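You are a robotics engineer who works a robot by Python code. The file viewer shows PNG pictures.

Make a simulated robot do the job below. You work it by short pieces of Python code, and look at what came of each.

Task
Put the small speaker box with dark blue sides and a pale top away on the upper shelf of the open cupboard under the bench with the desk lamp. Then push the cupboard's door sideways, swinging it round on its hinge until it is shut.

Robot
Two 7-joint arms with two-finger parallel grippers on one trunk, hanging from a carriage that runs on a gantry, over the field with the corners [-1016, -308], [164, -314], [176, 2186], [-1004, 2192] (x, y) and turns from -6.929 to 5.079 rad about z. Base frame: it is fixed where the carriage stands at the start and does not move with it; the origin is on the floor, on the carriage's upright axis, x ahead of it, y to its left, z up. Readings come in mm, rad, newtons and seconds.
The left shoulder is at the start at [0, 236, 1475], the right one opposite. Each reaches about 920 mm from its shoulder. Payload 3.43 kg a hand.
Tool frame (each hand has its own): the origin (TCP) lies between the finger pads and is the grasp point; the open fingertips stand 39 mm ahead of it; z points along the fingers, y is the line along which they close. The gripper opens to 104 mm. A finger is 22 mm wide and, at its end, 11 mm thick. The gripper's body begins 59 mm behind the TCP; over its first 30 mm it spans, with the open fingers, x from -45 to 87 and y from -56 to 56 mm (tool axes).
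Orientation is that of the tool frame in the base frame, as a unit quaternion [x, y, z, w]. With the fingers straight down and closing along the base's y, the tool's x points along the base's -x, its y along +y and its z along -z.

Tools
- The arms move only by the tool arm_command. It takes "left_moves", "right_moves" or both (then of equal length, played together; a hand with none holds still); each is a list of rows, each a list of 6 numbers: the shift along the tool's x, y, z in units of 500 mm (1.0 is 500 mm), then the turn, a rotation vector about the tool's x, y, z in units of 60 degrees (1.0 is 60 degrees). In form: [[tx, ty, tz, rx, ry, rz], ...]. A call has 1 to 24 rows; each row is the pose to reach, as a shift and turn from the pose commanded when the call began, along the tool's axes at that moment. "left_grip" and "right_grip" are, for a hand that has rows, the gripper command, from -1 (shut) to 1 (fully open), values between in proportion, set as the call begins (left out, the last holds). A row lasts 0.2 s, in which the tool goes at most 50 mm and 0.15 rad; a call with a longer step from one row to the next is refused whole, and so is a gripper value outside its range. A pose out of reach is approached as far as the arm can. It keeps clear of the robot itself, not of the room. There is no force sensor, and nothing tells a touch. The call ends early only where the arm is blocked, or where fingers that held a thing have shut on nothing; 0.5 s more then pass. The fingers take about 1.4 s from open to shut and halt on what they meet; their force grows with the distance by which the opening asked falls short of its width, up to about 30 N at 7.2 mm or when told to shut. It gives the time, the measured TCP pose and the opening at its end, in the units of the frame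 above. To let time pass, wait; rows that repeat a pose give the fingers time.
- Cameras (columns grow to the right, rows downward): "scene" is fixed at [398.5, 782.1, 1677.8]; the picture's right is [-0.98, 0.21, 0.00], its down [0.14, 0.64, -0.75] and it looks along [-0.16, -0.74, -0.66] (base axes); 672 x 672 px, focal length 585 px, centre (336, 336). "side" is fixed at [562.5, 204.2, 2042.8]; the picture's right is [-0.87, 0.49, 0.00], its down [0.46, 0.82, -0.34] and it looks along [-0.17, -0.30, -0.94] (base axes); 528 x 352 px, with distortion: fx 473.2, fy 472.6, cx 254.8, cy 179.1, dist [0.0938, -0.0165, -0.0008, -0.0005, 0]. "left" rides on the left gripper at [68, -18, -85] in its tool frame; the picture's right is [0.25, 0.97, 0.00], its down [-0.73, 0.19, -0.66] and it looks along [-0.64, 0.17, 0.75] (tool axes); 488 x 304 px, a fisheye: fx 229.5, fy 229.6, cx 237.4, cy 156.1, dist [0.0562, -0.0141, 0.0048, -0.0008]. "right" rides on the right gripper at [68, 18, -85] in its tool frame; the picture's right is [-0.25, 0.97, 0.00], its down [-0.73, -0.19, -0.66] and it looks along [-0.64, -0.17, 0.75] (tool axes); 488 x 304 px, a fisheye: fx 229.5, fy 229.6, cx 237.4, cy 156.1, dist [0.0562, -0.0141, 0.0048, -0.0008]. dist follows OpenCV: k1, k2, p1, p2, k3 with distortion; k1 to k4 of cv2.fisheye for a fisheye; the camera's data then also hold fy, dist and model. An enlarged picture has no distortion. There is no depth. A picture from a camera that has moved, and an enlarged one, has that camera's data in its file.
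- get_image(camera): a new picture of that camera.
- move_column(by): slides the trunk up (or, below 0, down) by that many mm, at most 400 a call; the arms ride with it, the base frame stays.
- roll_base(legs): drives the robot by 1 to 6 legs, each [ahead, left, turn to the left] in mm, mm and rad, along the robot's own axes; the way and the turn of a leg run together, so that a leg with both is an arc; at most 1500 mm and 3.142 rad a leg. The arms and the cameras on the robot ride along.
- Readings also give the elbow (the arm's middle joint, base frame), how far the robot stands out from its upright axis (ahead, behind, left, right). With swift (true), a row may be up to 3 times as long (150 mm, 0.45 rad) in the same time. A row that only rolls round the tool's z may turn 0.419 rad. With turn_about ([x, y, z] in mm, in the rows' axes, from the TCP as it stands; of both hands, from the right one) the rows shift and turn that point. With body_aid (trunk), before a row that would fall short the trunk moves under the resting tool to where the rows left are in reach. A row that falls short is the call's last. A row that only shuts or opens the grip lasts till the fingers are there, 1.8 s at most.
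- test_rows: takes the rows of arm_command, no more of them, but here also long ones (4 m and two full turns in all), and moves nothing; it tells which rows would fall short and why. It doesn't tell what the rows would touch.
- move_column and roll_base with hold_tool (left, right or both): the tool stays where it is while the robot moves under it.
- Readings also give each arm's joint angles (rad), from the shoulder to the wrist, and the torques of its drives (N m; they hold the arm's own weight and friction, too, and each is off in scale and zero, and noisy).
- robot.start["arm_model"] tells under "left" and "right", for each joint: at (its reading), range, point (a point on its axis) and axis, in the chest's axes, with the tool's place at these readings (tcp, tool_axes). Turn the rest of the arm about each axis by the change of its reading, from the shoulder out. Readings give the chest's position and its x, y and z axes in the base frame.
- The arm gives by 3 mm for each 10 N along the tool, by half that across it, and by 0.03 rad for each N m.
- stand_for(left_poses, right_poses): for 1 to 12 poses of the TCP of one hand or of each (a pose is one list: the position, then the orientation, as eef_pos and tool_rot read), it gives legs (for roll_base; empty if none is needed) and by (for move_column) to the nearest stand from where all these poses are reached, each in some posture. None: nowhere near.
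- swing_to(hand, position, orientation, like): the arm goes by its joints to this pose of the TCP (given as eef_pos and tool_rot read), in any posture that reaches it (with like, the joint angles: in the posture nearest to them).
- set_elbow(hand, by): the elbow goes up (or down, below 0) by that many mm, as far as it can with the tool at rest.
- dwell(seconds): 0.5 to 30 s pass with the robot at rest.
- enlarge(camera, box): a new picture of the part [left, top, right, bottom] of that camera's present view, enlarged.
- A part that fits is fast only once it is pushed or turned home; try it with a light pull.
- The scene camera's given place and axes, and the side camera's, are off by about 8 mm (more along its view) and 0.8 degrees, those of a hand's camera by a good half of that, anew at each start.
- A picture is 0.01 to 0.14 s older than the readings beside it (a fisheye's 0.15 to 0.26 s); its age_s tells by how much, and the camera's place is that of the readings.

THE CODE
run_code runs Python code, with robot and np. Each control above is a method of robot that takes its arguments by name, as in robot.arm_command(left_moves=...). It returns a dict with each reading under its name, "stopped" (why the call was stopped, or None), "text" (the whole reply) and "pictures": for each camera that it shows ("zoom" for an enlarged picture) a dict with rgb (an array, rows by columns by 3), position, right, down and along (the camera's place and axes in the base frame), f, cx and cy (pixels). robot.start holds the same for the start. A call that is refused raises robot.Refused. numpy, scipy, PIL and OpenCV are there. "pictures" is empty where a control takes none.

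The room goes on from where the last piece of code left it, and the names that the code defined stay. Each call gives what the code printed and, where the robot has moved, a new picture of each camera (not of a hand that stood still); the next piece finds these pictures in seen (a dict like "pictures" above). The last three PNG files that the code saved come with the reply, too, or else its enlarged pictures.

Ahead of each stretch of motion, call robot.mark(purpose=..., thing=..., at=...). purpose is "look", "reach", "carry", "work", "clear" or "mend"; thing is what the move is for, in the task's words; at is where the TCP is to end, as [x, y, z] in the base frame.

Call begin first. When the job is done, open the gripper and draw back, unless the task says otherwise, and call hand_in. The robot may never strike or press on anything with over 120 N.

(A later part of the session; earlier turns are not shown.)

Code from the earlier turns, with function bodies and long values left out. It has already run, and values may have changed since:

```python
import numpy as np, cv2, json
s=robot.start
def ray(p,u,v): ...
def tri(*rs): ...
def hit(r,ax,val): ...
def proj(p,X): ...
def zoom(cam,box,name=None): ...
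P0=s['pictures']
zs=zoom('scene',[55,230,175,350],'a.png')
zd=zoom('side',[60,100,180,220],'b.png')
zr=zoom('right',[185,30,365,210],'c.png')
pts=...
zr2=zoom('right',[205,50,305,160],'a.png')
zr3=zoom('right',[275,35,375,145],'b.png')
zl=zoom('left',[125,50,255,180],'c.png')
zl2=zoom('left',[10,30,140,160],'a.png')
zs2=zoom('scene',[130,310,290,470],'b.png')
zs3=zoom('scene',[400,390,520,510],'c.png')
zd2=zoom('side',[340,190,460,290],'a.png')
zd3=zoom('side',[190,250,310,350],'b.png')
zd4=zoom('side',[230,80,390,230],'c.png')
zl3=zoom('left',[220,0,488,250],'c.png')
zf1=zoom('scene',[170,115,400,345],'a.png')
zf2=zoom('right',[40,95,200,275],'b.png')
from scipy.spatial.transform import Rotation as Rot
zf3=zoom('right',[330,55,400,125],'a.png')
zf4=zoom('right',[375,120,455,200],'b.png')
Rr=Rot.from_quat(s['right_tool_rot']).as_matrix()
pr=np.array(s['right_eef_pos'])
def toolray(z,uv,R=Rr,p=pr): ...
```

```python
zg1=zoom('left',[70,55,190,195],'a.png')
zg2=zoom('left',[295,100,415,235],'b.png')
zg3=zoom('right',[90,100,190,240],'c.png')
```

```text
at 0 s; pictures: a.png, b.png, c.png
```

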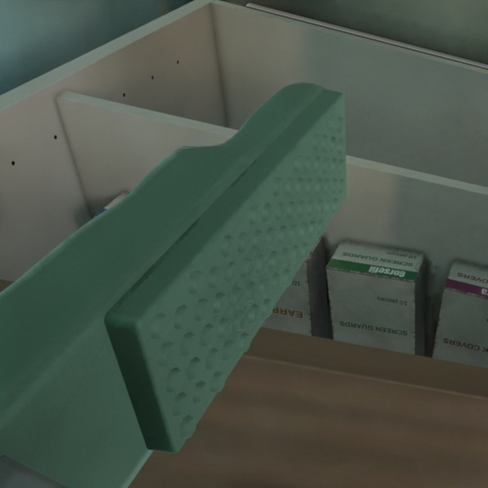

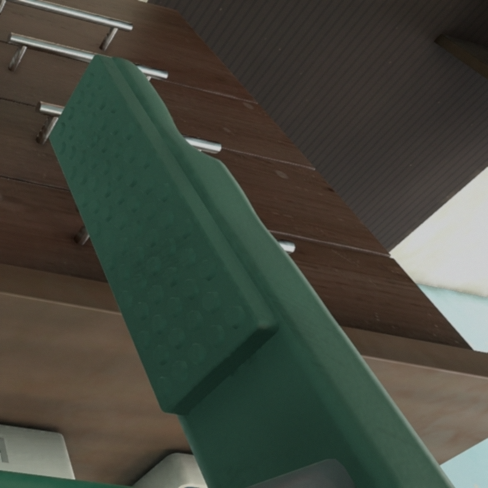

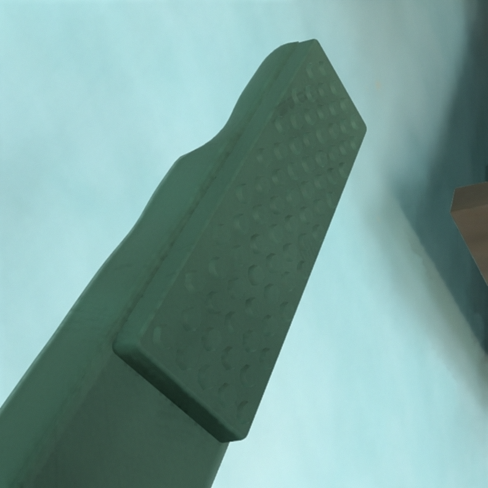

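```python
from scipy.optimize import least_squares
Rl=Rot.from_quat(s['left_tool_rot']).as_matrix(); pl=np.array(s['left_eef_pos'])
cams=['scene','side','left','right']
CAL={c:np.zeros(6) for c in cams}
def cor(p,c,cal=None):
    v=(cal or CAL)[c]
    M=np.stack([p['right'],p['down'],p['along']],1).astype(float)
    U,_,Vt=np.linalg.svd(M);M=U@Vt
    M2=M@Rot.from_rotvec(v[3:]).as_matrix()
    q={k:w for k,w in p.items()}
    q['position']=np.array(p['position'])+M@v[:3]
    q['right'],q['down'],q['along']=M2.T
    return q
par=dict(pw=10.5,pz0=-30,pz1=39,bx=661,by=-331,bz=896,bh=40,bl=152,bw=93,ba=0.46,
 shz=540,shx=617,ylo=-493,yhi=53,ch=40,fx=597,flz=200,ex=574,ey=-530,
 g1x=718,g1y=-212,g2x=712,g2y=-115,p1x=712,p1y=-81,hx=55,hy=161,hz1=822,hz0=649)
def boxc(P,sl,ss,top):
    a=P['ba'];sv=np.array([np.cos(a),np.sin(a),0]);lv=np.array([-np.sin(a),np.cos(a),0])
    return np.array([P['bx'],P['by'],P['bz']+top*P['bh']])+sl*P['bl']/2*lv+ss*P['bw']/2*sv
def pad(R,p,sy,sx,end,g=52): return lambda P: p+R@np.array([sx*P['pw'],sy*g,P['pz1'] if end else P['pz0']])
OBS=[]
def ob(c,z,uv,fn,sig=1.5): OBS.append((c,z,np.array(uv,float),fn,sig))
for k,(sl,ss,top) in dict(A=(-1,-1,1),B=(1,-1,1),C=(1,1,1),D=(-1,1,1),Bb=(1,-1,0)).items():
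    for c,z,uv in zip(('scene','side','right'),(zs,zd,zr),pts[k]):
        ob(c,z,uv,lambda P,a=(sl,ss,top):boxc(P,*a),1.2)
ob('scene',zs,(286,510),lambda P:boxc(P,1,1,0));ob('side',zd,(288,321),lambda P:boxc(P,1,1,0))
ob('left',zl2,(117,461),lambda P:boxc(P,-1,-1,1))
for c,z,uv in zip(('scene','side','right'),(zs,zd,zr),pts['corner']): ob(c,z,uv,lambda P:np.array([P['ex'],P['ey'],P['bz']]),2.5)
# pads
for uv,a in [((316,38),(-1,1,1)),((367,129),(-1,-1,1)),((246,438),(-1,-1,0)),((133,345),(-1,1,0))]: ob('right',zg3,uv,pad(Rr,pr,*a),3)
for z,uv,a in [(zf3,(65,143),(1,1,1)),(zf3,(56,326),(1,-1,1)),(zf4,(116,353),(1,-1,0)),(zf4,(197,182),(1,1,0))]: ob('right',z,uv,pad(Rr,pr,*a),5)
for uv,a in [((344,93),(-1,1,1)),((347,197),(-1,-1,1)),((176,453),(-1,-1,0)),((135,321),(-1,1,0))]: ob('left',zg1,uv,pad(Rl,pl,*a),3)
for uv,a in [((96,54),(1,1,1)),((49,137),(1,-1,1)),((163,411),(1,-1,0)),((259,328),(1,1,0))]: ob('left',zg2,uv,pad(Rl,pl,*a),3)
for k,top,a,b in [('g1',1,(122,380),(98,284)),('g2',1,(225,355),(202,301)),('g1',0,(114,363),(111,263)),('g2',0,(211,338),(209,280)),('p1',1,(260,348),(236,308)),('p1',0,(246,329),(244,287))]:
    fn=lambda P,k=k,top=top:np.array([P[k+'x'],P[k+'y'],P['shz']+top*P['ch']])
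    ob('right',zr3,a,fn,2);ob('left',zl,b,fn,2)
fn=lambda P:np.array([P['shx'],P['ylo'],P['shz']])
ob('right',zr2,(106,253),fn);ob('left',zl2,(318,256),fn);ob('scene',zs2,(128,241),fn,2);ob('left',zg1,(58,96),fn,2)
ob('left',zl,(393,234),lambda P:np.array([P['shx'],P['yhi'],P['shz']]),3)
fn=lambda P:np.array([P['fx'],P['yhi'],P['flz']])
ob('right',zr3,(274,86),fn,3);ob('left',zl,(405,97),fn,3)
fn=lambda P:np.array([P['fx'],P['ylo'],P['flz']])
ob('right',zr2,(115,97),fn,3);ob('left',zl2,(416,195),fn,3)
for k,a,b in [('hz1',(260,303),(321,165)),('hz0',(205,603),(257,211))]:
    fn=lambda P,k=k:np.array([P['hx'],P['hy'],P[k]])
    ob('scene',zs3,a,fn,3);ob('side',zd2,b,fn,2)
for uv,sx in [((311,633),-1),((352,629),1)]: ob('scene',zf1,uv,lambda P,sx=sx:pl+Rl@np.array([11*sx,61,38]),4)
def solve(verbose=True):
    global CAL,par
    keys=list(par)
    def unpack(x): return {c:x[6*i:6*i+6] for i,c in enumerate(cams)},dict(zip(keys,x[24:]))
    def res(x):
        cal,P=unpack(x);r=[];cache={}
        for c,z,uv,fn,sig in OBS:
            if id(z) not in cache: cache[id(z)]=cor(z,c,cal)
            r+=list((proj(cache[id(z)],fn(P))[0]-uv)/sig)
        for c in cams:
            k=1 if c in('scene','side') else .6
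            r+=list(cal[c]/(k*np.array([6,6,15,.01,.01,.01])))
        r+=[(P['pz1']-39)/.7,(P['pw']-10.7)/.5]
        return np.array(r)
    x0=np.concatenate([CAL[c] for c in cams]+[[par[k] for k in keys]])
    o=least_squares(res,x0,x_scale='jac',loss='soft_l1')
    CAL,par=unpack(o.x)
    sd=np.sqrt(np.diag(np.linalg.pinv(o.jac.T@o.jac)))
    if verbose:
        for c in cams: print(c,CAL[c][:3].round(1),np.degrees(CAL[c][3:]).round(2))
        print({k:(round(float(par[k]),3 if abs(par[k])<3 else 1),round(float(e),1)) for k,e in zip(keys,sd[24:])})
        r=res(o.x)[:2*len(OBS)].reshape(-1,2);print('rms',np.sqrt((r**2).mean()),[(i,OBS[i][0],OBS[i][2],r[i].round(1)) for i in range(len(OBS)) if abs(r[i]).max()>1.8])
solve()
```

```text
scene [ 0.5  0.1 -1. ] [ 0.38 -0.18 -0.11]
side [-1.  -3.2 -4.5] [ 0.19 -0.    0.06]
left [-0.2  3.2  8.9] [-0.07 -0.47  0.41]
right [-3.3  1.3 15.7] [-0.31 -0.1  -0.09]
{'pw': (10.6, 0.1), 'pz0': (-29.1, 0.8), 'pz1': (39.0, 0.7), 'bx': (661.7, 2.5), 'by': (-338.5, 1.7), 'bz': (900.9, 2.3), 'bh': (38.3, 0.6), 'bl': (149.6, 1.1), 'bw': (93.7, 0.7), 'ba': (0.459, 0.0), 'shz': (523.2, 6.2), 'shx': (633.3, 3.5), 'ylo': (-502.4, 4.5), 'yhi': (51.3, 3.4), 'ch': (39.3, 2.1), 'fx': (616.4, 5.6), 'flz': (185.2, 13.6), 'ex': (575.4, 2.7), 'ey': (-531.3, 2.8), 'g1x': (736.7, 4.6), 'g1y': (-220.2, 2.6), 'g2x': (732.4, 4.6), 'g2y': (-120.9, 2.4), 'p1x': (732.3, 4.6), 'p1y': (-86.5, 2.4), 'hx': (56.1, 3.9), 'hy': (156.5, 5.1), 'hz1': (827.9, 7.1), 'hz0': (658.4, 8.8)}
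rms 0.4913408077373811 []
at 0 s; pictures: none, as the robot has not moved
```

```python
from scipy.spatial.transform import Slerp
ST=dict(s)
def upd(r):
    global ST
    ST={**ST,**{k:v for k,v in r.items() if k not in('pictures',)}}
    print('stopped',r['stopped'],'t',r.get('time_s'))
    for h in('left','right'): print(h,ST[h+'_eef_pos'],ST[h+'_tool_rot'],'gap',ST[h+'_finger_gap'],'q',ST[h+'_joint angles'],'elbow',ST[h+'_elbow'],'tq',ST[h+'_joint torques'])
    print('chest',ST['chest position'],ST['robot x, y, heading'])
    return r
def pose(h): return np.array(ST[h+'_eef_pos'],float),Rot.from_quat(ST[h+'_tool_rot']).as_matrix()
def rows(h,poses):
    p0,R0=pose(h)
    return [[float(v) for v in np.r_[R0.T@(p-p0)/500,Rot.from_matrix(R0.T@R).as_rotvec()/(np.pi/3)]] for p,R in poses]
def ease(n,a=0.25):
    t=np.linspace(0,1,2001);v=np.minimum(1,np.minimum(t,1-t)/a+0.12);c=np.cumsum(v);c=(c-c[0])/(c[-1]-c[0])
    return np.interp(np.arange(1,n+1)/n,t,c)
def bez(ps,u):
    ps=[np.array(p,float) for p in ps]
    while len(ps)>1: ps=[a*(1-u)+b*u for a,b in zip(ps,ps[1:])]
    return ps[0]
def path(h,ctrl,R1,n,start=None):
    p0,R0=start or pose(h)
    sl=Slerp([0,1],Rot.from_matrix([R0,R1]))
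    uu=np.linspace(0,1,200);P=np.array([bez([p0]+list(ctrl),u) for u in uu]);L=np.r_[0,np.cumsum(np.linalg.norm(np.diff(P,axis=0),axis=1))]+1e-6*uu
    return [(bez([p0]+list(ctrl),np.interp(u*L[-1],L,uu)),sl(u).as_matrix()) for u in ease(n)]
def steps(h,poses):
    a=[pose(h)]+poses
    return round(max(np.linalg.norm(x[0]-y[0]) for x,y in zip(a,a[1:])),1),round(max(Rot.from_matrix(x[1].T@y[1]).magnitude() for x,y in zip(a,a[1:])),3)
def fk(h,q=None):
    m=s['arm_model'][h];q=ST[h+'_joint angles'] if q is None else q
    R=np.eye(3);t=np.zeros(3);out=[]
    for i in range(7):
        pt=np.array(m['point'][i]);out.append(R@pt+t)
        Ri=Rot.from_rotvec(np.array(m['axis'][i])*(q[i]-m['at'][i])).as_matrix()
        t=t+R@(pt-Ri@pt);R=R@Ri
    out.append(R@np.array(m['tcp'])+t)
    C=np.array(ST['chest axes']).T
    return (np.array(out)@C.T+np.array(ST['chest position'])).round(0)
Z=np.array([0,0,1.])
def Rgrasp(a,t=np.radians(45)):
    sv=np.array([np.cos(a),np.sin(a),0]);lv=np.array([-np.sin(a),np.cos(a),0])
    z=-np.cos(t)*Z-np.sin(t)*lv;x=-np.cos(t)*lv+np.sin(t)*Z
    return np.stack([x,np.cross(z,x),z],1)
def Rpush(head,t):
    hv=np.array([np.cos(head),np.sin(head),0])
    z=-np.cos(t)*Z+np.sin(t)*hv;x=-np.cos(t)*hv-np.sin(t)*Z
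    return np.stack([x,np.cross(z,x),z],1)
a=par['ba'];lv=np.array([-np.sin(a),np.cos(a),0])
pg=np.array([par['bx'],par['by'],par['bz']+par['bh']+12])+18*lv
pre=pg+[0,0,65]
robot.mark(purpose='reach',thing='speaker box',at=[float(v) for v in pg])
upd(robot.roll_base(legs=[[150,0,0]]))
PR=path('right',[pre+[-40,0,110],pre],Rgrasp(a),20)
PL=path('left',[[430,260,1120]],Rpush(np.radians(-45),np.radians(20)),20)
print(steps('right',PR),steps('left',PL))
print(robot.test_rows(right_moves=rows('right',PR),left_moves=rows('left',PL))['text'])
```

```text
stopped None t 1.6
left [479.0, 9.2, 1117.6] [0.004, 1.0, 0.001, 0.0] gap 103.8 q [-0.6, -0.628, 1.276, 1.272, 0.969, -2.48, 1.569] elbow [176.7, 218.3, 1238.3] tq [-0.17, 12.07, 19.22, 15.6, -0.4, 0.19, -0.17]
right [458.4, -361.6, 1207.4] [0.003, 1.0, 0.0, 0.002] gap 104.1 q [0.382, -1.012, 1.611, 1.463, 1.848, 2.861, 1.466] elbow [132.3, -226.6, 1276.9] tq [-0.07, 5.97, 14.95, 9.99, 0.02, -0.06, 0.05]
chest [148.9, -0.3, 1475.2] [148.7, 0.3, -0.005]
(np.float64(17.5), 0.132) (np.float64(15.8), 0.053)
every row is in reach
at 2 s; pictures: scene, right, left, side
```

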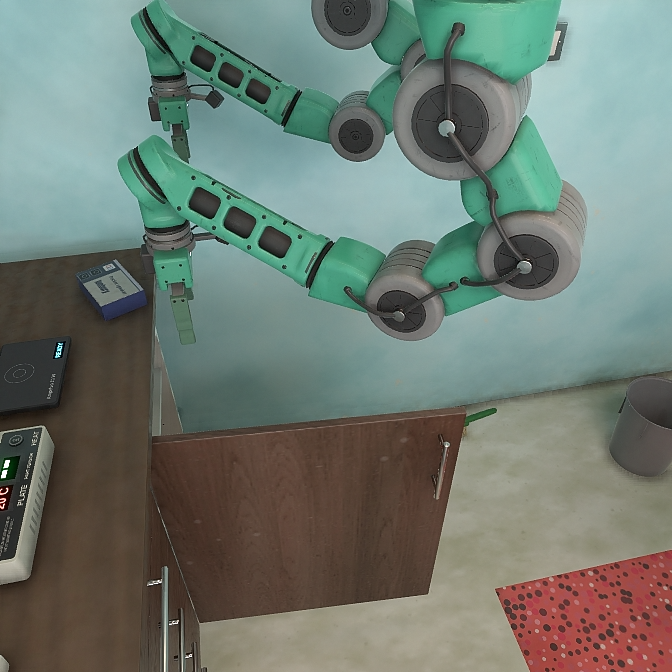

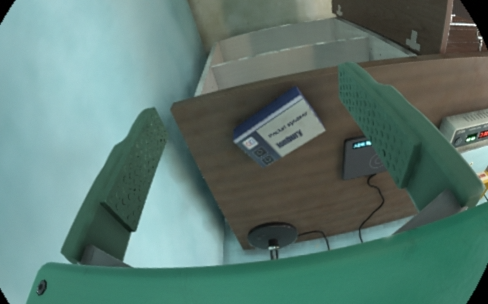

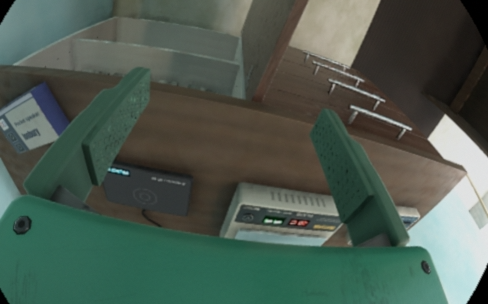

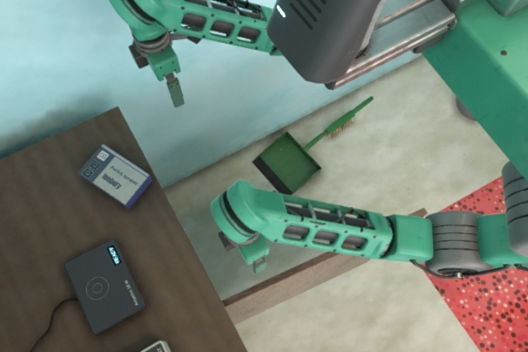

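```python
y1=zoom('right',[165,70,335,180],'a.png')
y2=zoom('right',[195,5,365,105],'b.png')
y3=zoom('left',[215,5,345,125],'c.png')
```

```text
at 2 s; pictures: a.png, b.png, c.png
```

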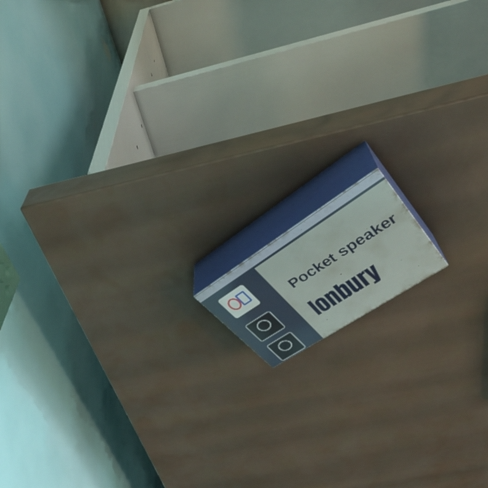

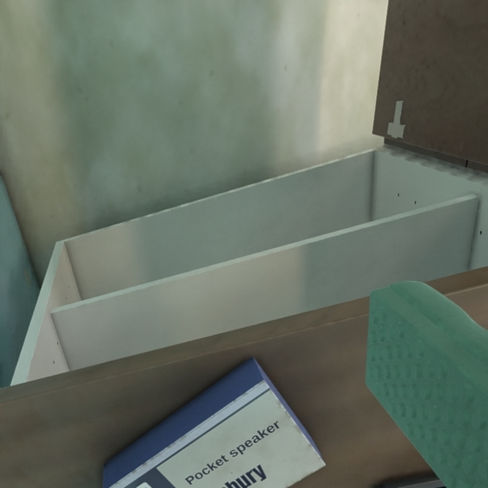

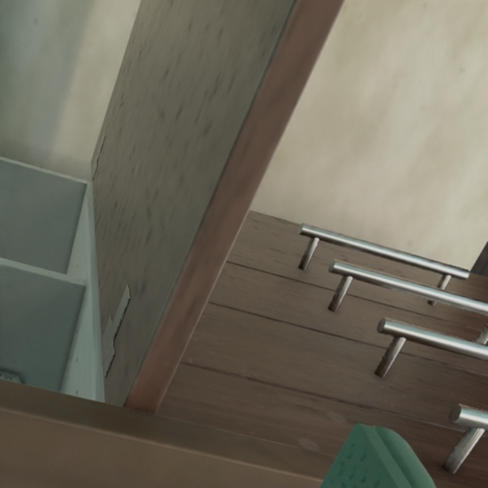

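```python
for uv,a_ in [((193.5,295.5),(-1,-1,1)),((379,168),(1,-1,1)),((449,264),(1,1,1)),((274,368),(-1,1,1)),((367,141),(1,-1,0)),((194,264),(-1,-1,0))]:
    ob('right',y1,uv,lambda P,a=a_:boxc(P,*a),1.5)
ob('right',y1,(20,209),lambda P:np.array([P['ex'],P['ey'],P['bz']]),2.5)
ob('right',y1,(134,92),lambda P:np.array([P['shx'],P['ylo'],P['shz']]))
ob('right',y2,(479,197),lambda P:np.array([P['shx'],P['yhi'],P['shz']]),2)
ob('left',y3,(86,285),lambda P:np.array([P['shx'],P['yhi'],P['shz']]),2)
ob('right',y2,(375,151),lambda P:np.array([P['fx'],P['yhi'],P['flz']]),2)
ob('left',y3,(87,184),lambda P:np.array([P['fx'],P['yhi'],P['flz']]),2)
ob('right',y1,(149,9),lambda P:np.array([P['fx'],P['ylo'],P['flz']]),2)
solve()
a=par['ba'];lv=np.array([-np.sin(a),np.cos(a),0])
pg=np.array([par['bx'],par['by'],par['bz']+par['bh']+12])+18*lv
pre=pg+[0,0,60]
print(pg)
assert np.linalg.norm(pg-[654,-322,951])<12
PR=path('right',[pre+[-40,0,110],pre],Rgrasp(a),19)
PL=path('left',[[470,260,1120]],Rpush(np.radians(-45),np.radians(15)),19)
print(steps('right',PR),steps('left',PL))
robot.mark(purpose='reach',thing='speaker box',at=[float(v) for v in pg])
r=upd(robot.arm_command(right_moves=rows('right',PR),left_moves=rows('left',PL),right_grip=1,left_grip=-1))
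print(fk('right'),fk('left'))
```

```text
scene [ 2.4 -0.5 -6. ] [ 0.27 -0.27 -0.07]
side [-1.  -2.5 -9.4] [ 0.16 -0.03  0.07]
left [-0.5  3.3  8.8] [-0.09 -0.35  0.37]
right [-3.1  1.4 15.5] [-0.33 -0.18 -0.12]
{'pw': (10.6, 0.2), 'pz0': (-29.3, 0.8), 'pz1': (38.9, 0.7), 'bx': (664.1, 1.4), 'by': (-338.9, 1.2), 'bz': (899.4, 1.8), 'bh': (38.6, 0.6), 'bl': (150.3, 0.8), 'bw': (94.1, 0.6), 'ba': (0.459, 0.0), 'shz': (516.3, 4.7), 'shx': (638.0, 2.4), 'ylo': (-506.4, 3.2), 'yhi': (54.0, 2.3), 'ch': (40.1, 2.1), 'fx': (625.3, 3.9), 'flz': (168.2, 10.2), 'ex': (577.3, 1.6), 'ey': (-533.3, 2.1), 'g1x': (741.4, 3.5), 'g1y': (-220.6, 2.3), 'g2x': (737.0, 3.5), 'g2y': (-120.3, 2.2), 'p1x': (736.8, 3.5), 'p1y': (-85.7, 2.1), 'hx': (55.6, 3.7), 'hy': (158.6, 5.0), 'hz1': (826.2, 7.1), 'hz0': (655.4, 8.6)}
rms 0.5890556650188972 [(8, 'right', array([341., 409.]), array([1.2, 1.9])), (74, 'right', array([375., 151.]), array([ 0.4, -2.1]))]
[ 656.12470829 -322.75905379  950.00203365]
(np.float64(18.8), 0.139) (np.float64(16.4), 0.053)
stopped None t 6.6
left [468.7, 259.0, 1119.2] [0.377, 0.917, -0.049, 0.12] gap 0.0 q [0.223, -0.846, 0.909, 1.923, 1.082, -2.325, -0.066] elbow [79.6, 219.9, 1204.2] tq [0.38, 5.29, 14.34, 15.41, -0.05, 0.37, -0.13]
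right [655.3, -322.3, 1009.3] [0.785, -0.488, 0.324, 0.204] gap 104.1 q [-0.117, -0.386, 1.066, 0.827, 1.925, 1.534, 0.915] elbow [217.4, -227.6, 1221.8] tq [-0.12, 11.55, 16.31, 11.19, -0.83, -0.49, -0.04]
chest [148.8, -1.3, 1473.2] [149.2, 0.3, -0.005]
[[ 148. -237. 1576.]
 [ 148. -237. 1473.]
 [  87. -244. 1323.]
 [ 217. -229. 1221.]
 [ 334. -216. 1176.]
 [ 588. -187. 1160.]
 [ 610. -232. 1110.]
 [ 654. -324. 1008.]] [[ 150.  235. 1576.]
 [ 150.  235. 1473.]
 [  32.  208. 1366.]
 [  78.  219. 1207.]
 [ 201.  246. 1221.]
 [ 429.  297. 1325.]
 [ 442.  284. 1257.]
 [ 468.  258. 1117.]]
at 7 s; pictures: scene, right, left, side
```

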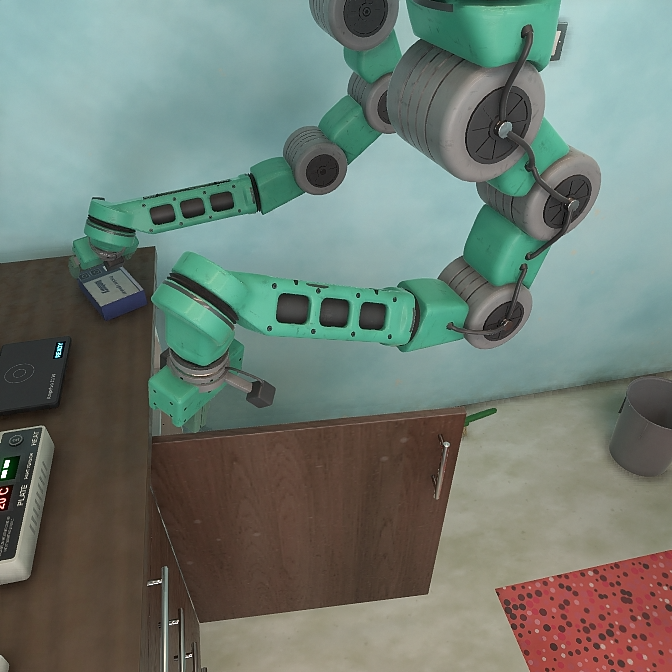

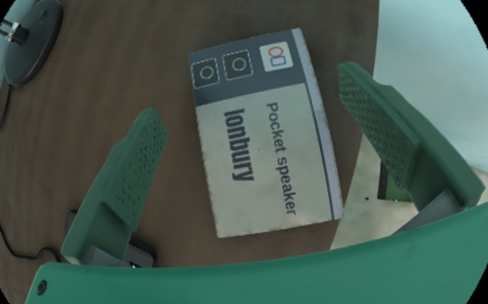

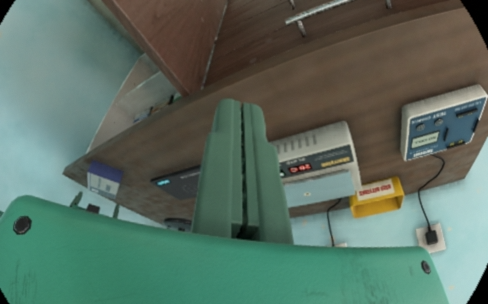

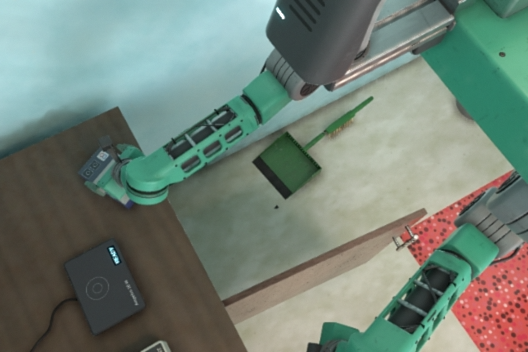

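```python
w1=zoom('right',[175,20,355,245],'a.png')
w2=zoom('left',[180,80,310,220],'b.png')
w3=zoom('side',[370,185,450,265],'c.png')
print(proj(cor(w1,'right'),[boxc(par,*a_) for a_ in [(-1,-1,1),(1,-1,1),(1,1,1),(-1,1,1)]]))
Lp1=pose('left')
```

```text
[[290.08450179  39.32319049]
 [373.04608321 426.15001056]
 [126.70591161 459.62402539]
 [ 66.8107291  103.98709911]]
at 7 s; pictures: a.png, b.png, c.png
```

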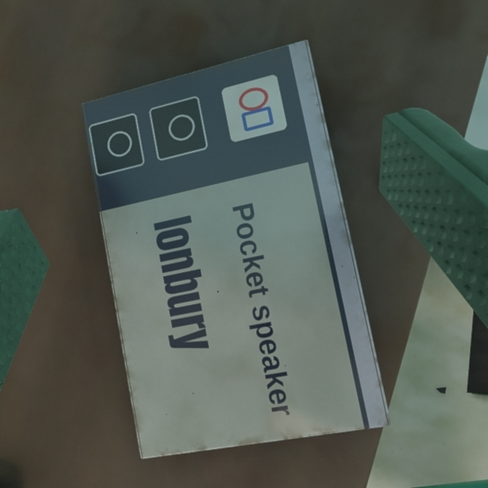

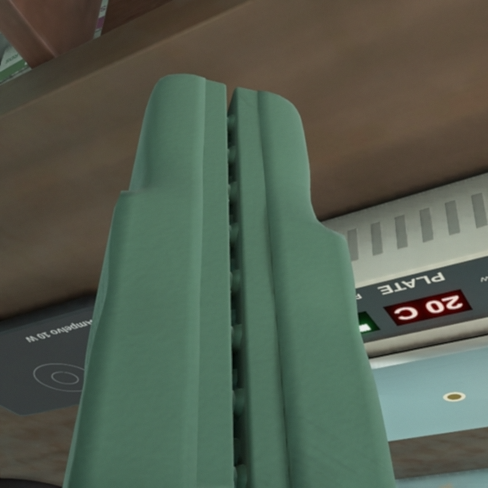

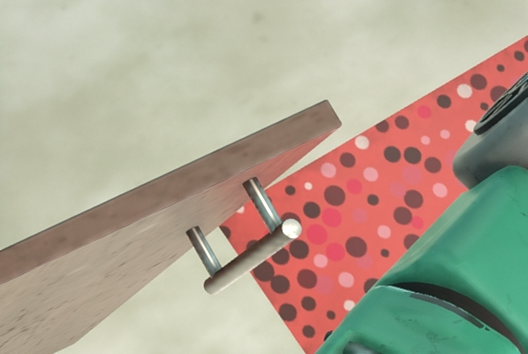

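```python
c4=[((306,40),(-1,-1,1)),((390,425),(1,-1,1)),((140,459),(1,1,1)),((82,103.5),(-1,1,1))]
def local(zt):
    Q=np.array([hit(ray(cor(w1,'right'),*uv),2,zt) for uv,_ in c4])
    d=(Q[1]-Q[0])+(Q[2]-Q[3])
    print(zt,Q.mean(0).round(1),'L',np.linalg.norm(Q[1]-Q[0]).round(1),np.linalg.norm(Q[2]-Q[3]).round(1),'W',np.linalg.norm(Q[3]-Q[0]).round(1),np.linalg.norm(Q[2]-Q[1]).round(1),'a',np.arctan2(-d[0],d[1]).round(3))
for zt in (934,938,942): local(zt)
for uv,a_ in c4: ob('right',w1,uv,lambda P,a=a_:boxc(P,*a),2)
par.update(dx=5,dy=125,dz=862,ix=5,iy=108)
ob('scene',zs3,(373,128),lambda P:np.array([P['dx'],P['dy'],P['dz']]),3);ob('side',w3,(342,124),lambda P:np.array([P['dx'],P['dy'],P['dz']]),3)
ob('scene',zs3,(359,92),lambda P:np.array([P['ix'],P['iy'],P['dz']]),3);ob('side',w3,(327,98),lambda P:np.array([P['ix'],P['iy'],P['dz']]),3)
solve()
for zt in (934,938,942): local(zt)
o,d=ray(cor(w2,'left'),228,85);print('closed tip',hit((Lp1[1].T@(o-Lp1[0]),Lp1[1].T@d),0,10.6))
for uv in [(165,76),(148,105),(132,190),(120,192),(100,290),(65,480)]:
    o,d=ray(cor(w2,'left'),*uv);print(hit((Lp1[1].T@(o-Lp1[0]),Lp1[1].T@d),0,10))
for uv in [(285,97),(303,130),(315,215),(347,237),(360,330),(395,480)]:
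    o,d=ray(cor(w2,'left'),*uv);print(hit((Lp1[1].T@(o-Lp1[0]),Lp1[1].T@d),0,10))
```

```text
934 [ 658.8 -341.   934. ] L 152.3 152.7 W 95.4 96.7 a 0.455
938 [ 658.3 -340.5  938. ] L 148.7 149.1 W 93.2 94.4 a 0.454
942 [ 657.8 -339.9  942. ] L 145.0 145.4 W 90.9 92.1 a 0.455
scene [-0.7 -1.3  1.8] [ 0.31 -0.09  0.09]
side [-1.1 -3.6 -1. ] [0.25 0.01 0.25]
left [0.1 4.  8.7] [ 0.32 -0.62  0.47]
right [-2.6  1.9 15.4] [ 0.02 -0.51 -0.16]
{'pw': (10.6, 0.2), 'pz0': (-29.4, 0.8), 'pz1': (39.2, 0.7), 'bx': (659.4, 0.6), 'by': (-340.8, 0.6), 'bz': (900.2, 1.3), 'bh': (38.4, 0.6), 'bl': (149.2, 0.7), 'bw': (93.5, 0.5), 'ba': (0.455, 0.0), 'shz': (516.2, 3.9), 'shx': (633.1, 1.8), 'ylo': (-510.2, 2.3), 'yhi': (50.1, 2.0), 'ch': (40.0, 2.1), 'fx': (618.6, 3.2), 'flz': (166.5, 9.4), 'ex': (572.7, 1.2), 'ey': (-534.0, 1.7), 'g1x': (735.4, 2.7), 'g1y': (-224.3, 1.7), 'g2x': (731.1, 2.7), 'g2y': (-124.3, 1.7), 'p1x': (730.9, 2.7), 'p1y': (-89.9, 1.6), 'hx': (56.0, 3.6), 'hy': (155.0, 4.7), 'hz1': (825.5, 6.5), 'hz0': (655.6, 7.9), 'dx': (8.7, 3.8), 'dy': (120.9, 4.8), 'dz': (862.2, 6.1), 'ix': (7.0, 3.8), 'iy': (104.5, 4.9)}
rms 0.6781478493896571 [(8, 'right', array([341., 409.]), array([1.6, 2.7])), (49, 'right', array([106., 253.]), array([-0.2,  2.3])), (56, 'right', array([115.,  97.]), array([1.1, 1.8])), (74, 'right', array([375., 151.]), array([ 0.4, -2.2]))]
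934 [ 659.5 -341.6  934. ] L 152.6 153.4 W 95.8 96.6 a 0.455
938 [ 659. -341.  938.] L 148.9 149.7 W 93.6 94.2 a 0.455
942 [ 658.5 -340.4  942. ] L 145.2 146.0 W 91.4 92.0 a 0.455
closed tip [10.6 -0.6 21.3]
[10.  -9.8 20.9]
[ 10.  -11.6  11.6]
[ 10.  -12.1  -8.3]
[ 10.  -13.4  -9.2]
[ 10.  -13.7 -25.7]
[ 10.  -13.9 -46.9]
[10.   8.4 22.8]
[10.  10.4 14. ]
[10.  10.2 -6. ]
[10.  13.8 -9.2]
[ 10.   13.1 -24.8]
[ 10.   13.6 -42.5]
at 7 s; pictures: none, as the robot has not moved
```

```python
a=0.455;lv=np.array([-np.sin(a),np.cos(a),0])
pg=np.array([658.8,-340.8,947.0])+16*lv
PR=path('right',[pg+[0,0,35],pg],Rgrasp(a),5)
print(steps('right',PR))
robot.mark(purpose='reach',thing='speaker box',at=[float(v) for v in pg])
r=upd(robot.arm_command(right_moves=rows('right',PR)))
print(pg)
v1=zoom('right',[90,0,440,280],'a.png')
```

```text
(np.float64(15.5), 0.001)
stopped None t 8.0
left [468.9, 259.0, 1119.3] [0.377, 0.917, -0.049, 0.12] gap 0.0 q [0.223, -0.846, 0.909, 1.925, 1.082, -2.323, -0.066] elbow [79.6, 219.9, 1204.2] tq [0.83, 5.18, 15.07, 14.78, 0.01, 0.33, -0.1]
right [651.9, -326.7, 946.1] [0.783, -0.491, 0.325, 0.2] gap 104.1 q [-0.105, -0.295, 0.915, 0.752, 1.948, 1.393, 1.068] elbow [224.3, -227.6, 1208.1] tq [0.15, 11.53, 15.2, 10.63, -0.81, -0.39, 0.01]
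chest [149.0, -1.2, 1473.2] [149.2, 0.3, -0.005]
[ 651.76860298 -326.42782355  947.        ]
at 8 s; pictures: scene, right, side, a.png
```

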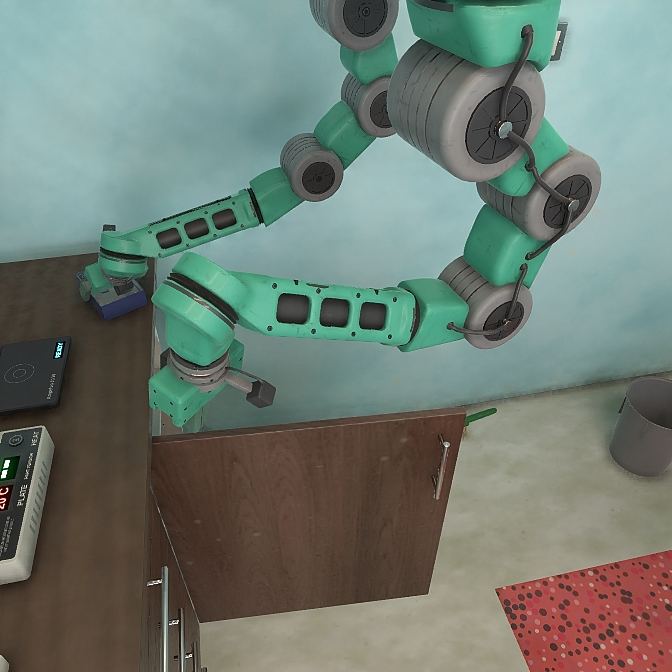

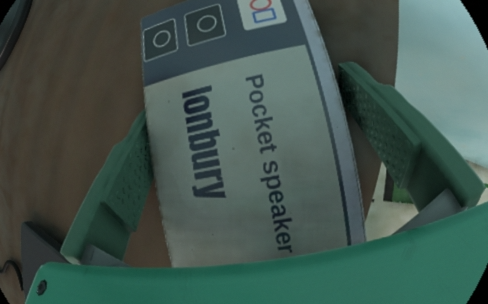

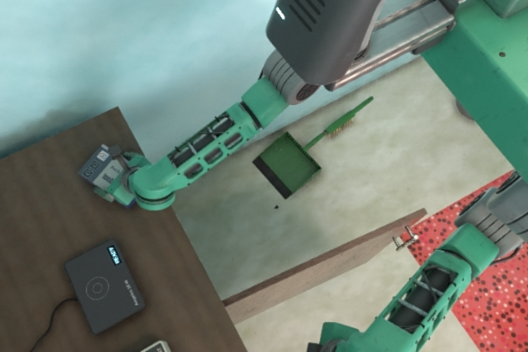

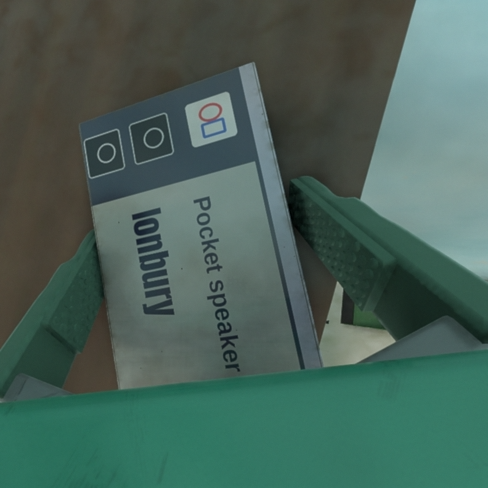

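```python
p,R=pose('right')
for uv in [(255,62),(79,122),(323,367),(119,389)]:
    X=hit(ray(cor(v1,'right'),*uv),2,938.5);print(X,(R.T@(X-p)).round(1))
r=upd(robot.arm_command(right_moves=[[0]*6],right_grip=-1))
v2=zoom('right',[90,0,440,280],'a.png')
GP=pose('right')
```

```text
[ 651.2 -429.   938.5] [59.8 45.5 69.9]
[ 737.8 -389.   938.5] [ 60.8 -49.9  71.6]
[ 589.4 -300.4  938.5] [-41.3  44.7 -30.8]
[ 673.8 -258.9  938.5] [-42.  -49.3 -30.6]
stopped None t 9.5
left [468.8, 259.0, 1119.3] [0.377, 0.917, -0.049, 0.12] gap 0.0 q [0.223, -0.846, 0.909, 1.923, 1.082, -2.325, -0.066] elbow [79.6, 219.9, 1204.2] tq [1.03, 5.04, 14.77, 15.58, 0.0, 0.29, -0.26]
right [651.6, -326.7, 945.6] [0.783, -0.491, 0.325, 0.201] gap 93.7 q [-0.105, -0.295, 0.915, 0.752, 1.948, 1.393, 1.07] elbow [224.3, -227.6, 1208.1] tq [-0.17, 11.93, 15.73, 10.0, -0.92, -0.25, -0.16]
chest [148.9, -1.2, 1473.2] [149.2, 0.3, -0.005]
at 10 s; pictures: scene, right, side, a.png
```

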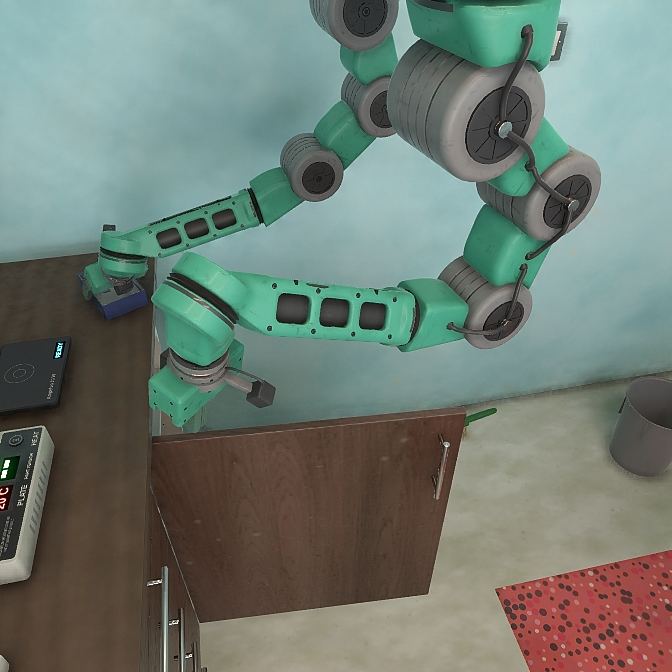

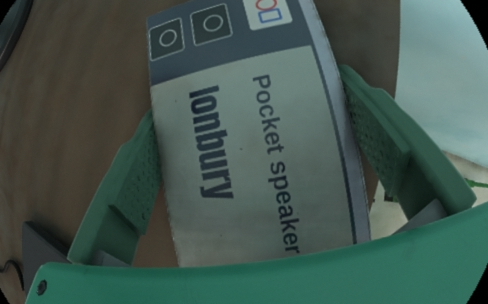

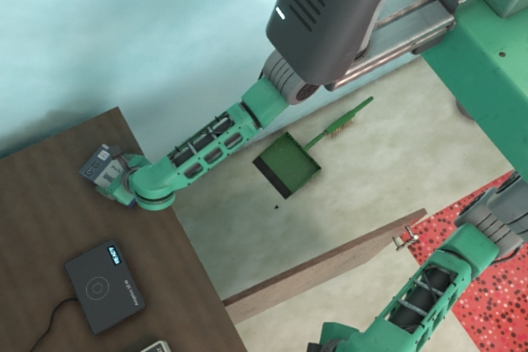

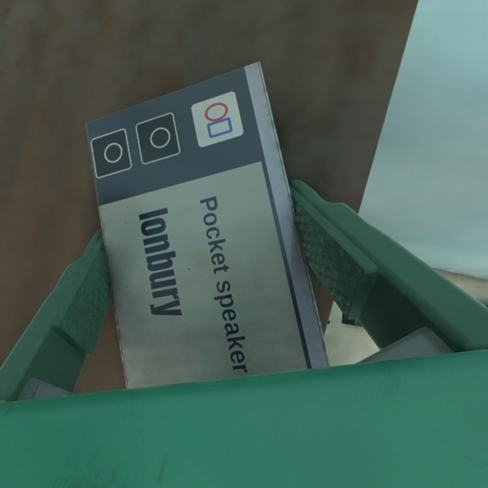

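```python
e1=zoom('scene',[430,130,630,370],'a.png')
e2=zoom('side',[380,150,528,300],'b.png')
F=fk('left');print(F)
ax=np.array([-np.sin(.218),np.cos(.218),0])
for j in (2,3):
    for w in (-60,-40,0,40,60): print(j,w,proj(cor(e1,'scene'),F[j]+w*ax).round(0),proj(cor(e2,'side'),F[j]+w*ax).round(0))
print(e1['f'],e2['f'])
print('dark furniture foot',hit(ray(cor(zl3,'left'),279,325),2,0))
print('drawer handles',tri(ray(cor(P0['scene'],'scene'),165,568),ray(cor(y3,'left'),453,412)))
```

```text
[[ 150.  235. 1576.]
 [ 150.  235. 1473.]
 [  32.  208. 1366.]
 [  78.  219. 1207.]
 [ 201.  246. 1221.]
 [ 429.  297. 1325.]
 [ 442.  284. 1257.]
 [ 468.  258. 1117.]]
2 -60 [[269.  90.]] [[539.  -3.]]
2 -40 [[297. 108.]] [[564.  18.]]
2 0 [[358. 146.]] [[615.  61.]]
2 40 [[423. 187.]] [[668. 104.]]
2 60 [[458. 208.]] [[695. 127.]]
3 -60 [[132. 412.]] [[393. 118.]]
3 -40 [[155. 433.]] [[413. 136.]]
3 0 [[204. 479.]] [[455. 173.]]
3 40 [[256. 527.]] [[497. 211.]]
3 60 [[284. 552.]] [[518. 231.]]
1638.1 1127.2
dark furniture foot [ 562.6 1301.6    0. ]
drawer handles (array([566.3, 269.9, 794.1]), [0.2, 0.2])
at 10 s; pictures: a.png, b.png
```

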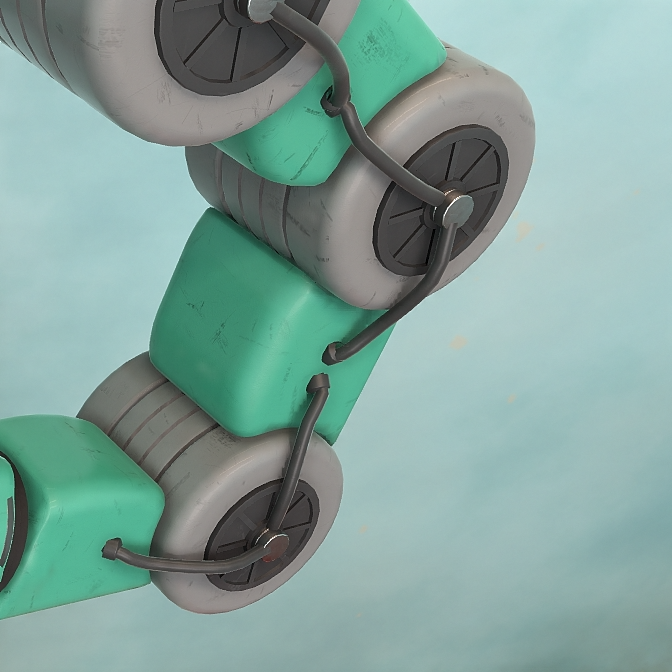

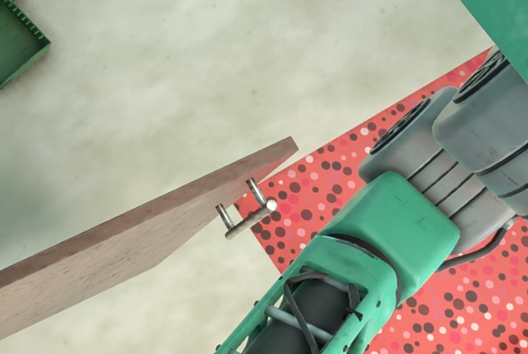

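```python
p,R=pose('right')
Rpl=Rot.from_rotvec([0,0,-0.452]).as_matrix()@GP[1]
print(Rpl.round(3))
out=np.array([475,-326,975.])
PR=path('right',[p+[0,0,45],p+[-30,0,45],out+[60,0,8],out],Rpl,10)
PL=path('left',[[478,405,1085]],Rpush(np.radians(-48),np.radians(20)),10)
print(steps('right',PR),steps('left',PL),[x[0].round() for x in PR])
t=robot.test_rows(right_moves=rows('right',PR),left_moves=rows('left',PL))['text'];print(t)
assert 'every row' in t
robot.mark(purpose='carry',thing='speaker box',at=[668,-326,562])
r=upd(robot.arm_command(right_moves=rows('right',PR),left_moves=rows('left',PL)))
print(fk('right'),fk('left'))
v3=zoom('right',[90,0,440,280],'a.png')
v4=zoom('right',[0,0,200,230],'b.png')
```

```text
[[-0.003 -1.     0.003]
 [-0.708 -0.    -0.706]
 [ 0.706 -0.004 -0.708]]
(np.float64(24.9), 0.056) (np.float64(18.6), 0.013) [array([ 651., -327.,  954.]), array([ 645., -327.,  970.]), array([ 624., -327.,  982.]), array([ 600., -326.,  985.]), array([ 575., -326.,  985.]), array([ 550., -326.,  983.]), array([ 525., -326.,  981.]), array([ 501., -326.,  978.]), array([ 483., -326.,  976.]), array([ 475., -326.,  975.])]
every row is in reach
stopped None t 12.0
left [476.9, 405.1, 1084.6] [0.402, 0.899, -0.072, 0.159] gap 0.0 q [0.686, -0.597, 0.876, 1.632, 1.272, -2.393, -0.499] elbow [140.4, 227.1, 1195.2] tq [-0.17, 9.47, 16.01, 15.55, 0.0, 0.52, -0.2]
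right [473.9, -328.8, 976.0] [0.655, -0.652, 0.272, 0.27] gap 93.7 q [-0.185, -0.824, 1.108, 1.145, 1.742, 1.939, 1.166] elbow [111.4, -242.8, 1220.8] tq [-0.55, 5.66, 14.45, 11.19, -1.39, -0.3, -0.08]
chest [148.8, -1.2, 1473.1] [149.2, 0.3, -0.005]
[[ 148. -237. 1576.]
 [ 148. -237. 1473.]
 [  31. -258. 1363.]
 [ 111. -244. 1219.]
 [ 223. -223. 1164.]
 [ 473. -178. 1128.]
 [ 473. -227. 1079.]
 [ 474. -329.  976.]] [[ 150.  235. 1576.]
 [ 150.  235. 1473.]
 [  79.  177. 1339.]
 [ 142.  228. 1194.]
 [ 240.  308. 1199.]
 [ 427.  460. 1285.]
 [ 443.  442. 1219.]
 [ 476.  405. 1083.]]
at 12 s; pictures: scene, right, left, side, a.png, b.png
```

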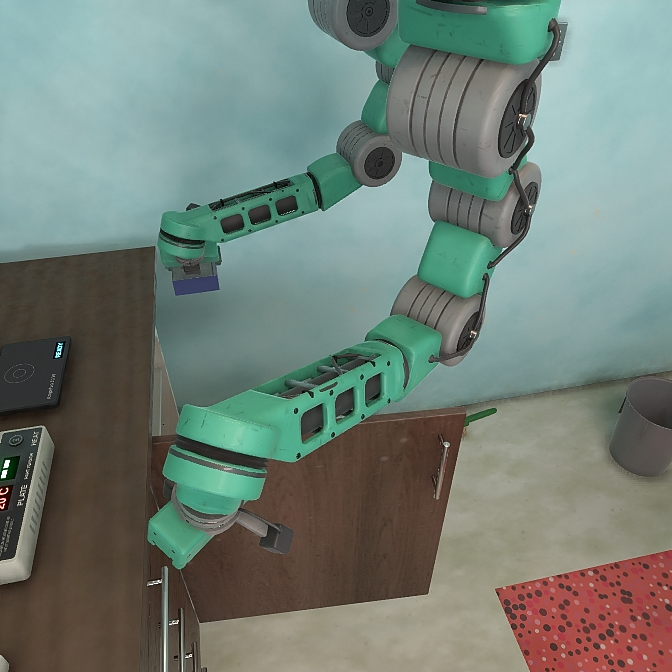

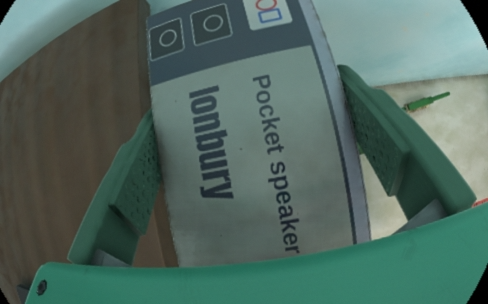

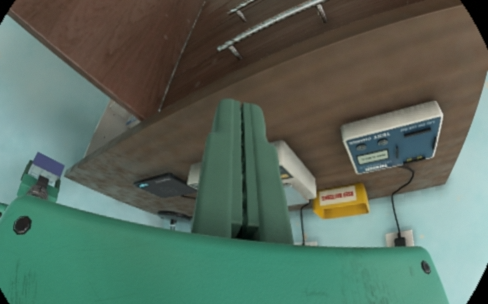

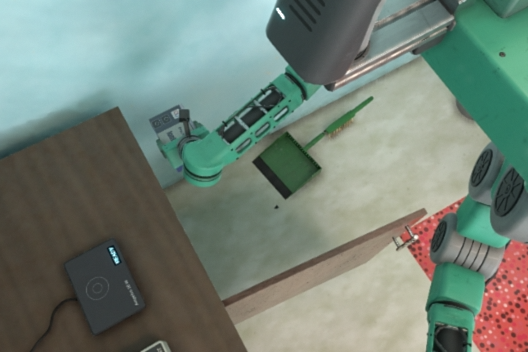

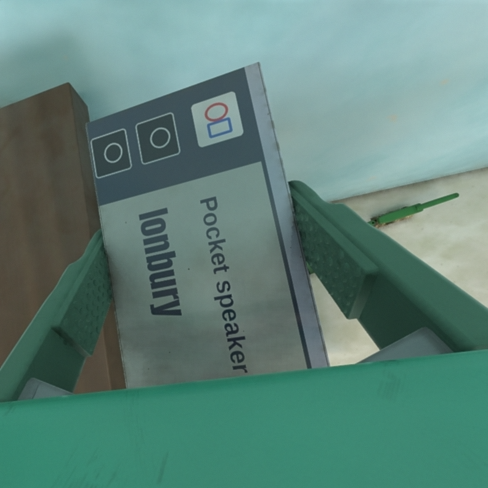

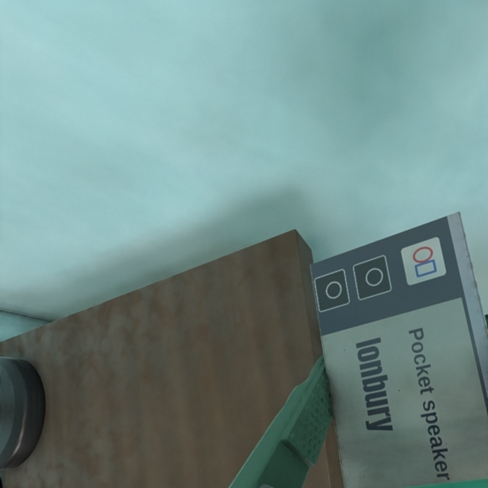

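```python
robot.mark(purpose='carry',thing='speaker box',at=[668,-326,562])
r=upd(robot.move_column(by=-370))
print(fk('right'))
u1=zoom('right',[0,0,200,280],'a.png')
u2=zoom('scene',[130,240,370,480],'b.png')
u3=zoom('left',[0,0,230,230],'c.png')
```

```text
stopped None t 16.8
left [476.3, 405.5, 714.7] [0.401, 0.9, -0.071, 0.158] gap 0.0 q [0.686, -0.559, 0.806, 1.67, 1.283, -2.405, -0.485] elbow [142.1, 230.9, 823.4] tq [0.31, 10.02, 15.95, 15.66, 0.08, 0.44, -0.25]
right [472.9, -328.2, 607.3] [0.655, -0.652, 0.272, 0.27] gap 93.7 q [-0.185, -0.824, 1.108, 1.136, 1.745, 1.93, 1.176] elbow [111.3, -243.6, 854.3] tq [-0.66, 6.3, 13.8, 10.79, -1.17, -0.48, 0.02]
chest [149.1, 0.3, 1106.3] [149.2, 0.3, -0.005]
[[ 148. -236. 1209.]
 [ 148. -236. 1106.]
 [  31. -257.  996.]
 [ 111. -242.  852.]
 [ 223. -222.  797.]
 [ 472. -176.  758.]
 [ 472. -226.  709.]
 [ 473. -328.  606.]]
at 17 s; pictures: scene, right, left, side, a.png, b.png, c.png
```

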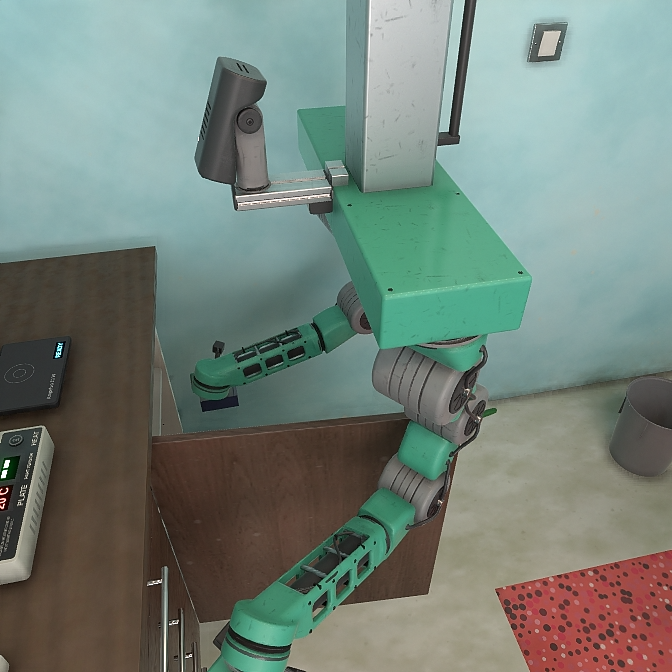

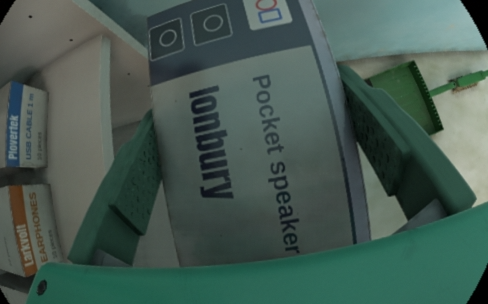

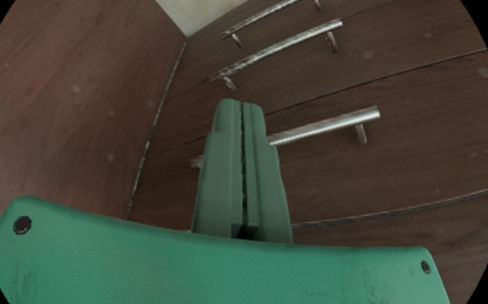

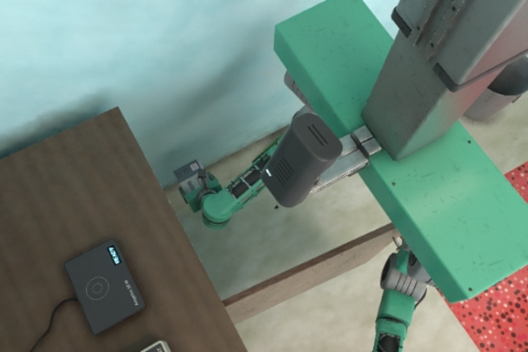

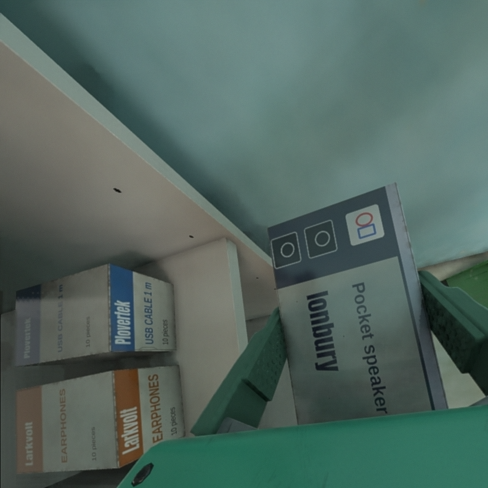

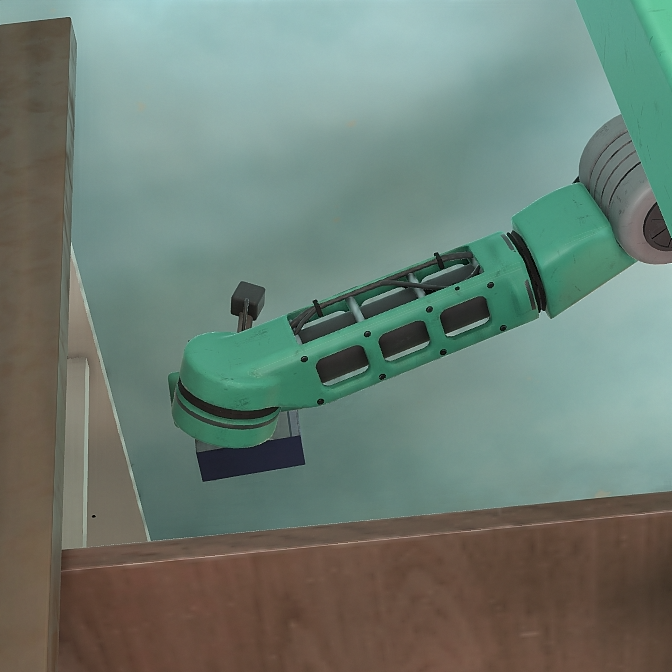

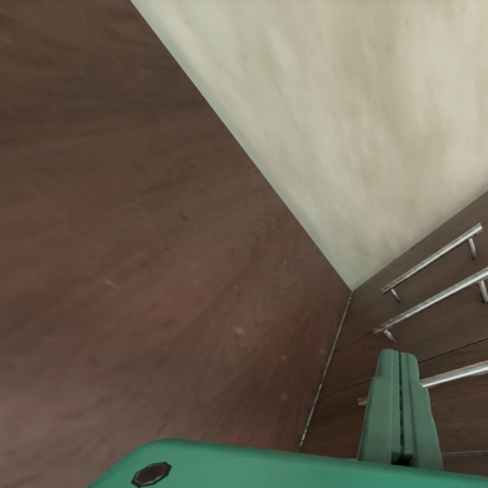

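```python
u4=zoom('right',[0,20,130,190],'a.png')
u5=zoom('right',[0,150,100,290],'b.png')
u6=zoom('right',[0,0,110,100],'c.png')
for z in (u4,u5,u6): print(z['f'],z['cx'],z['cy'],z['along'])
print(hit(ray(cor(u1,'right'),118,190),1,-510),hit(ray(cor(u1,'right'),191,237),1,-510),hit(ray(cor(u1,'right'),0,45),1,-510),hit(ray(cor(u1,'right'),0,200),1,-510))
```

```text
206.4 442.5 442.5 [ 0.1686 -0.0825 -0.9823]
223.5 479.1 8.5 [ 0.1686 -0.0825 -0.9823]
260.8 559.0 559.0 [ 0.1686 -0.0825 -0.9823]
[ 670.8 -510.   597.6] [ 672.7 -510.   532.5] [ 623.4 -510.   659.8] [ 767.7 -510.   622.8]
at 17 s; pictures: a.png, b.png, c.png
```

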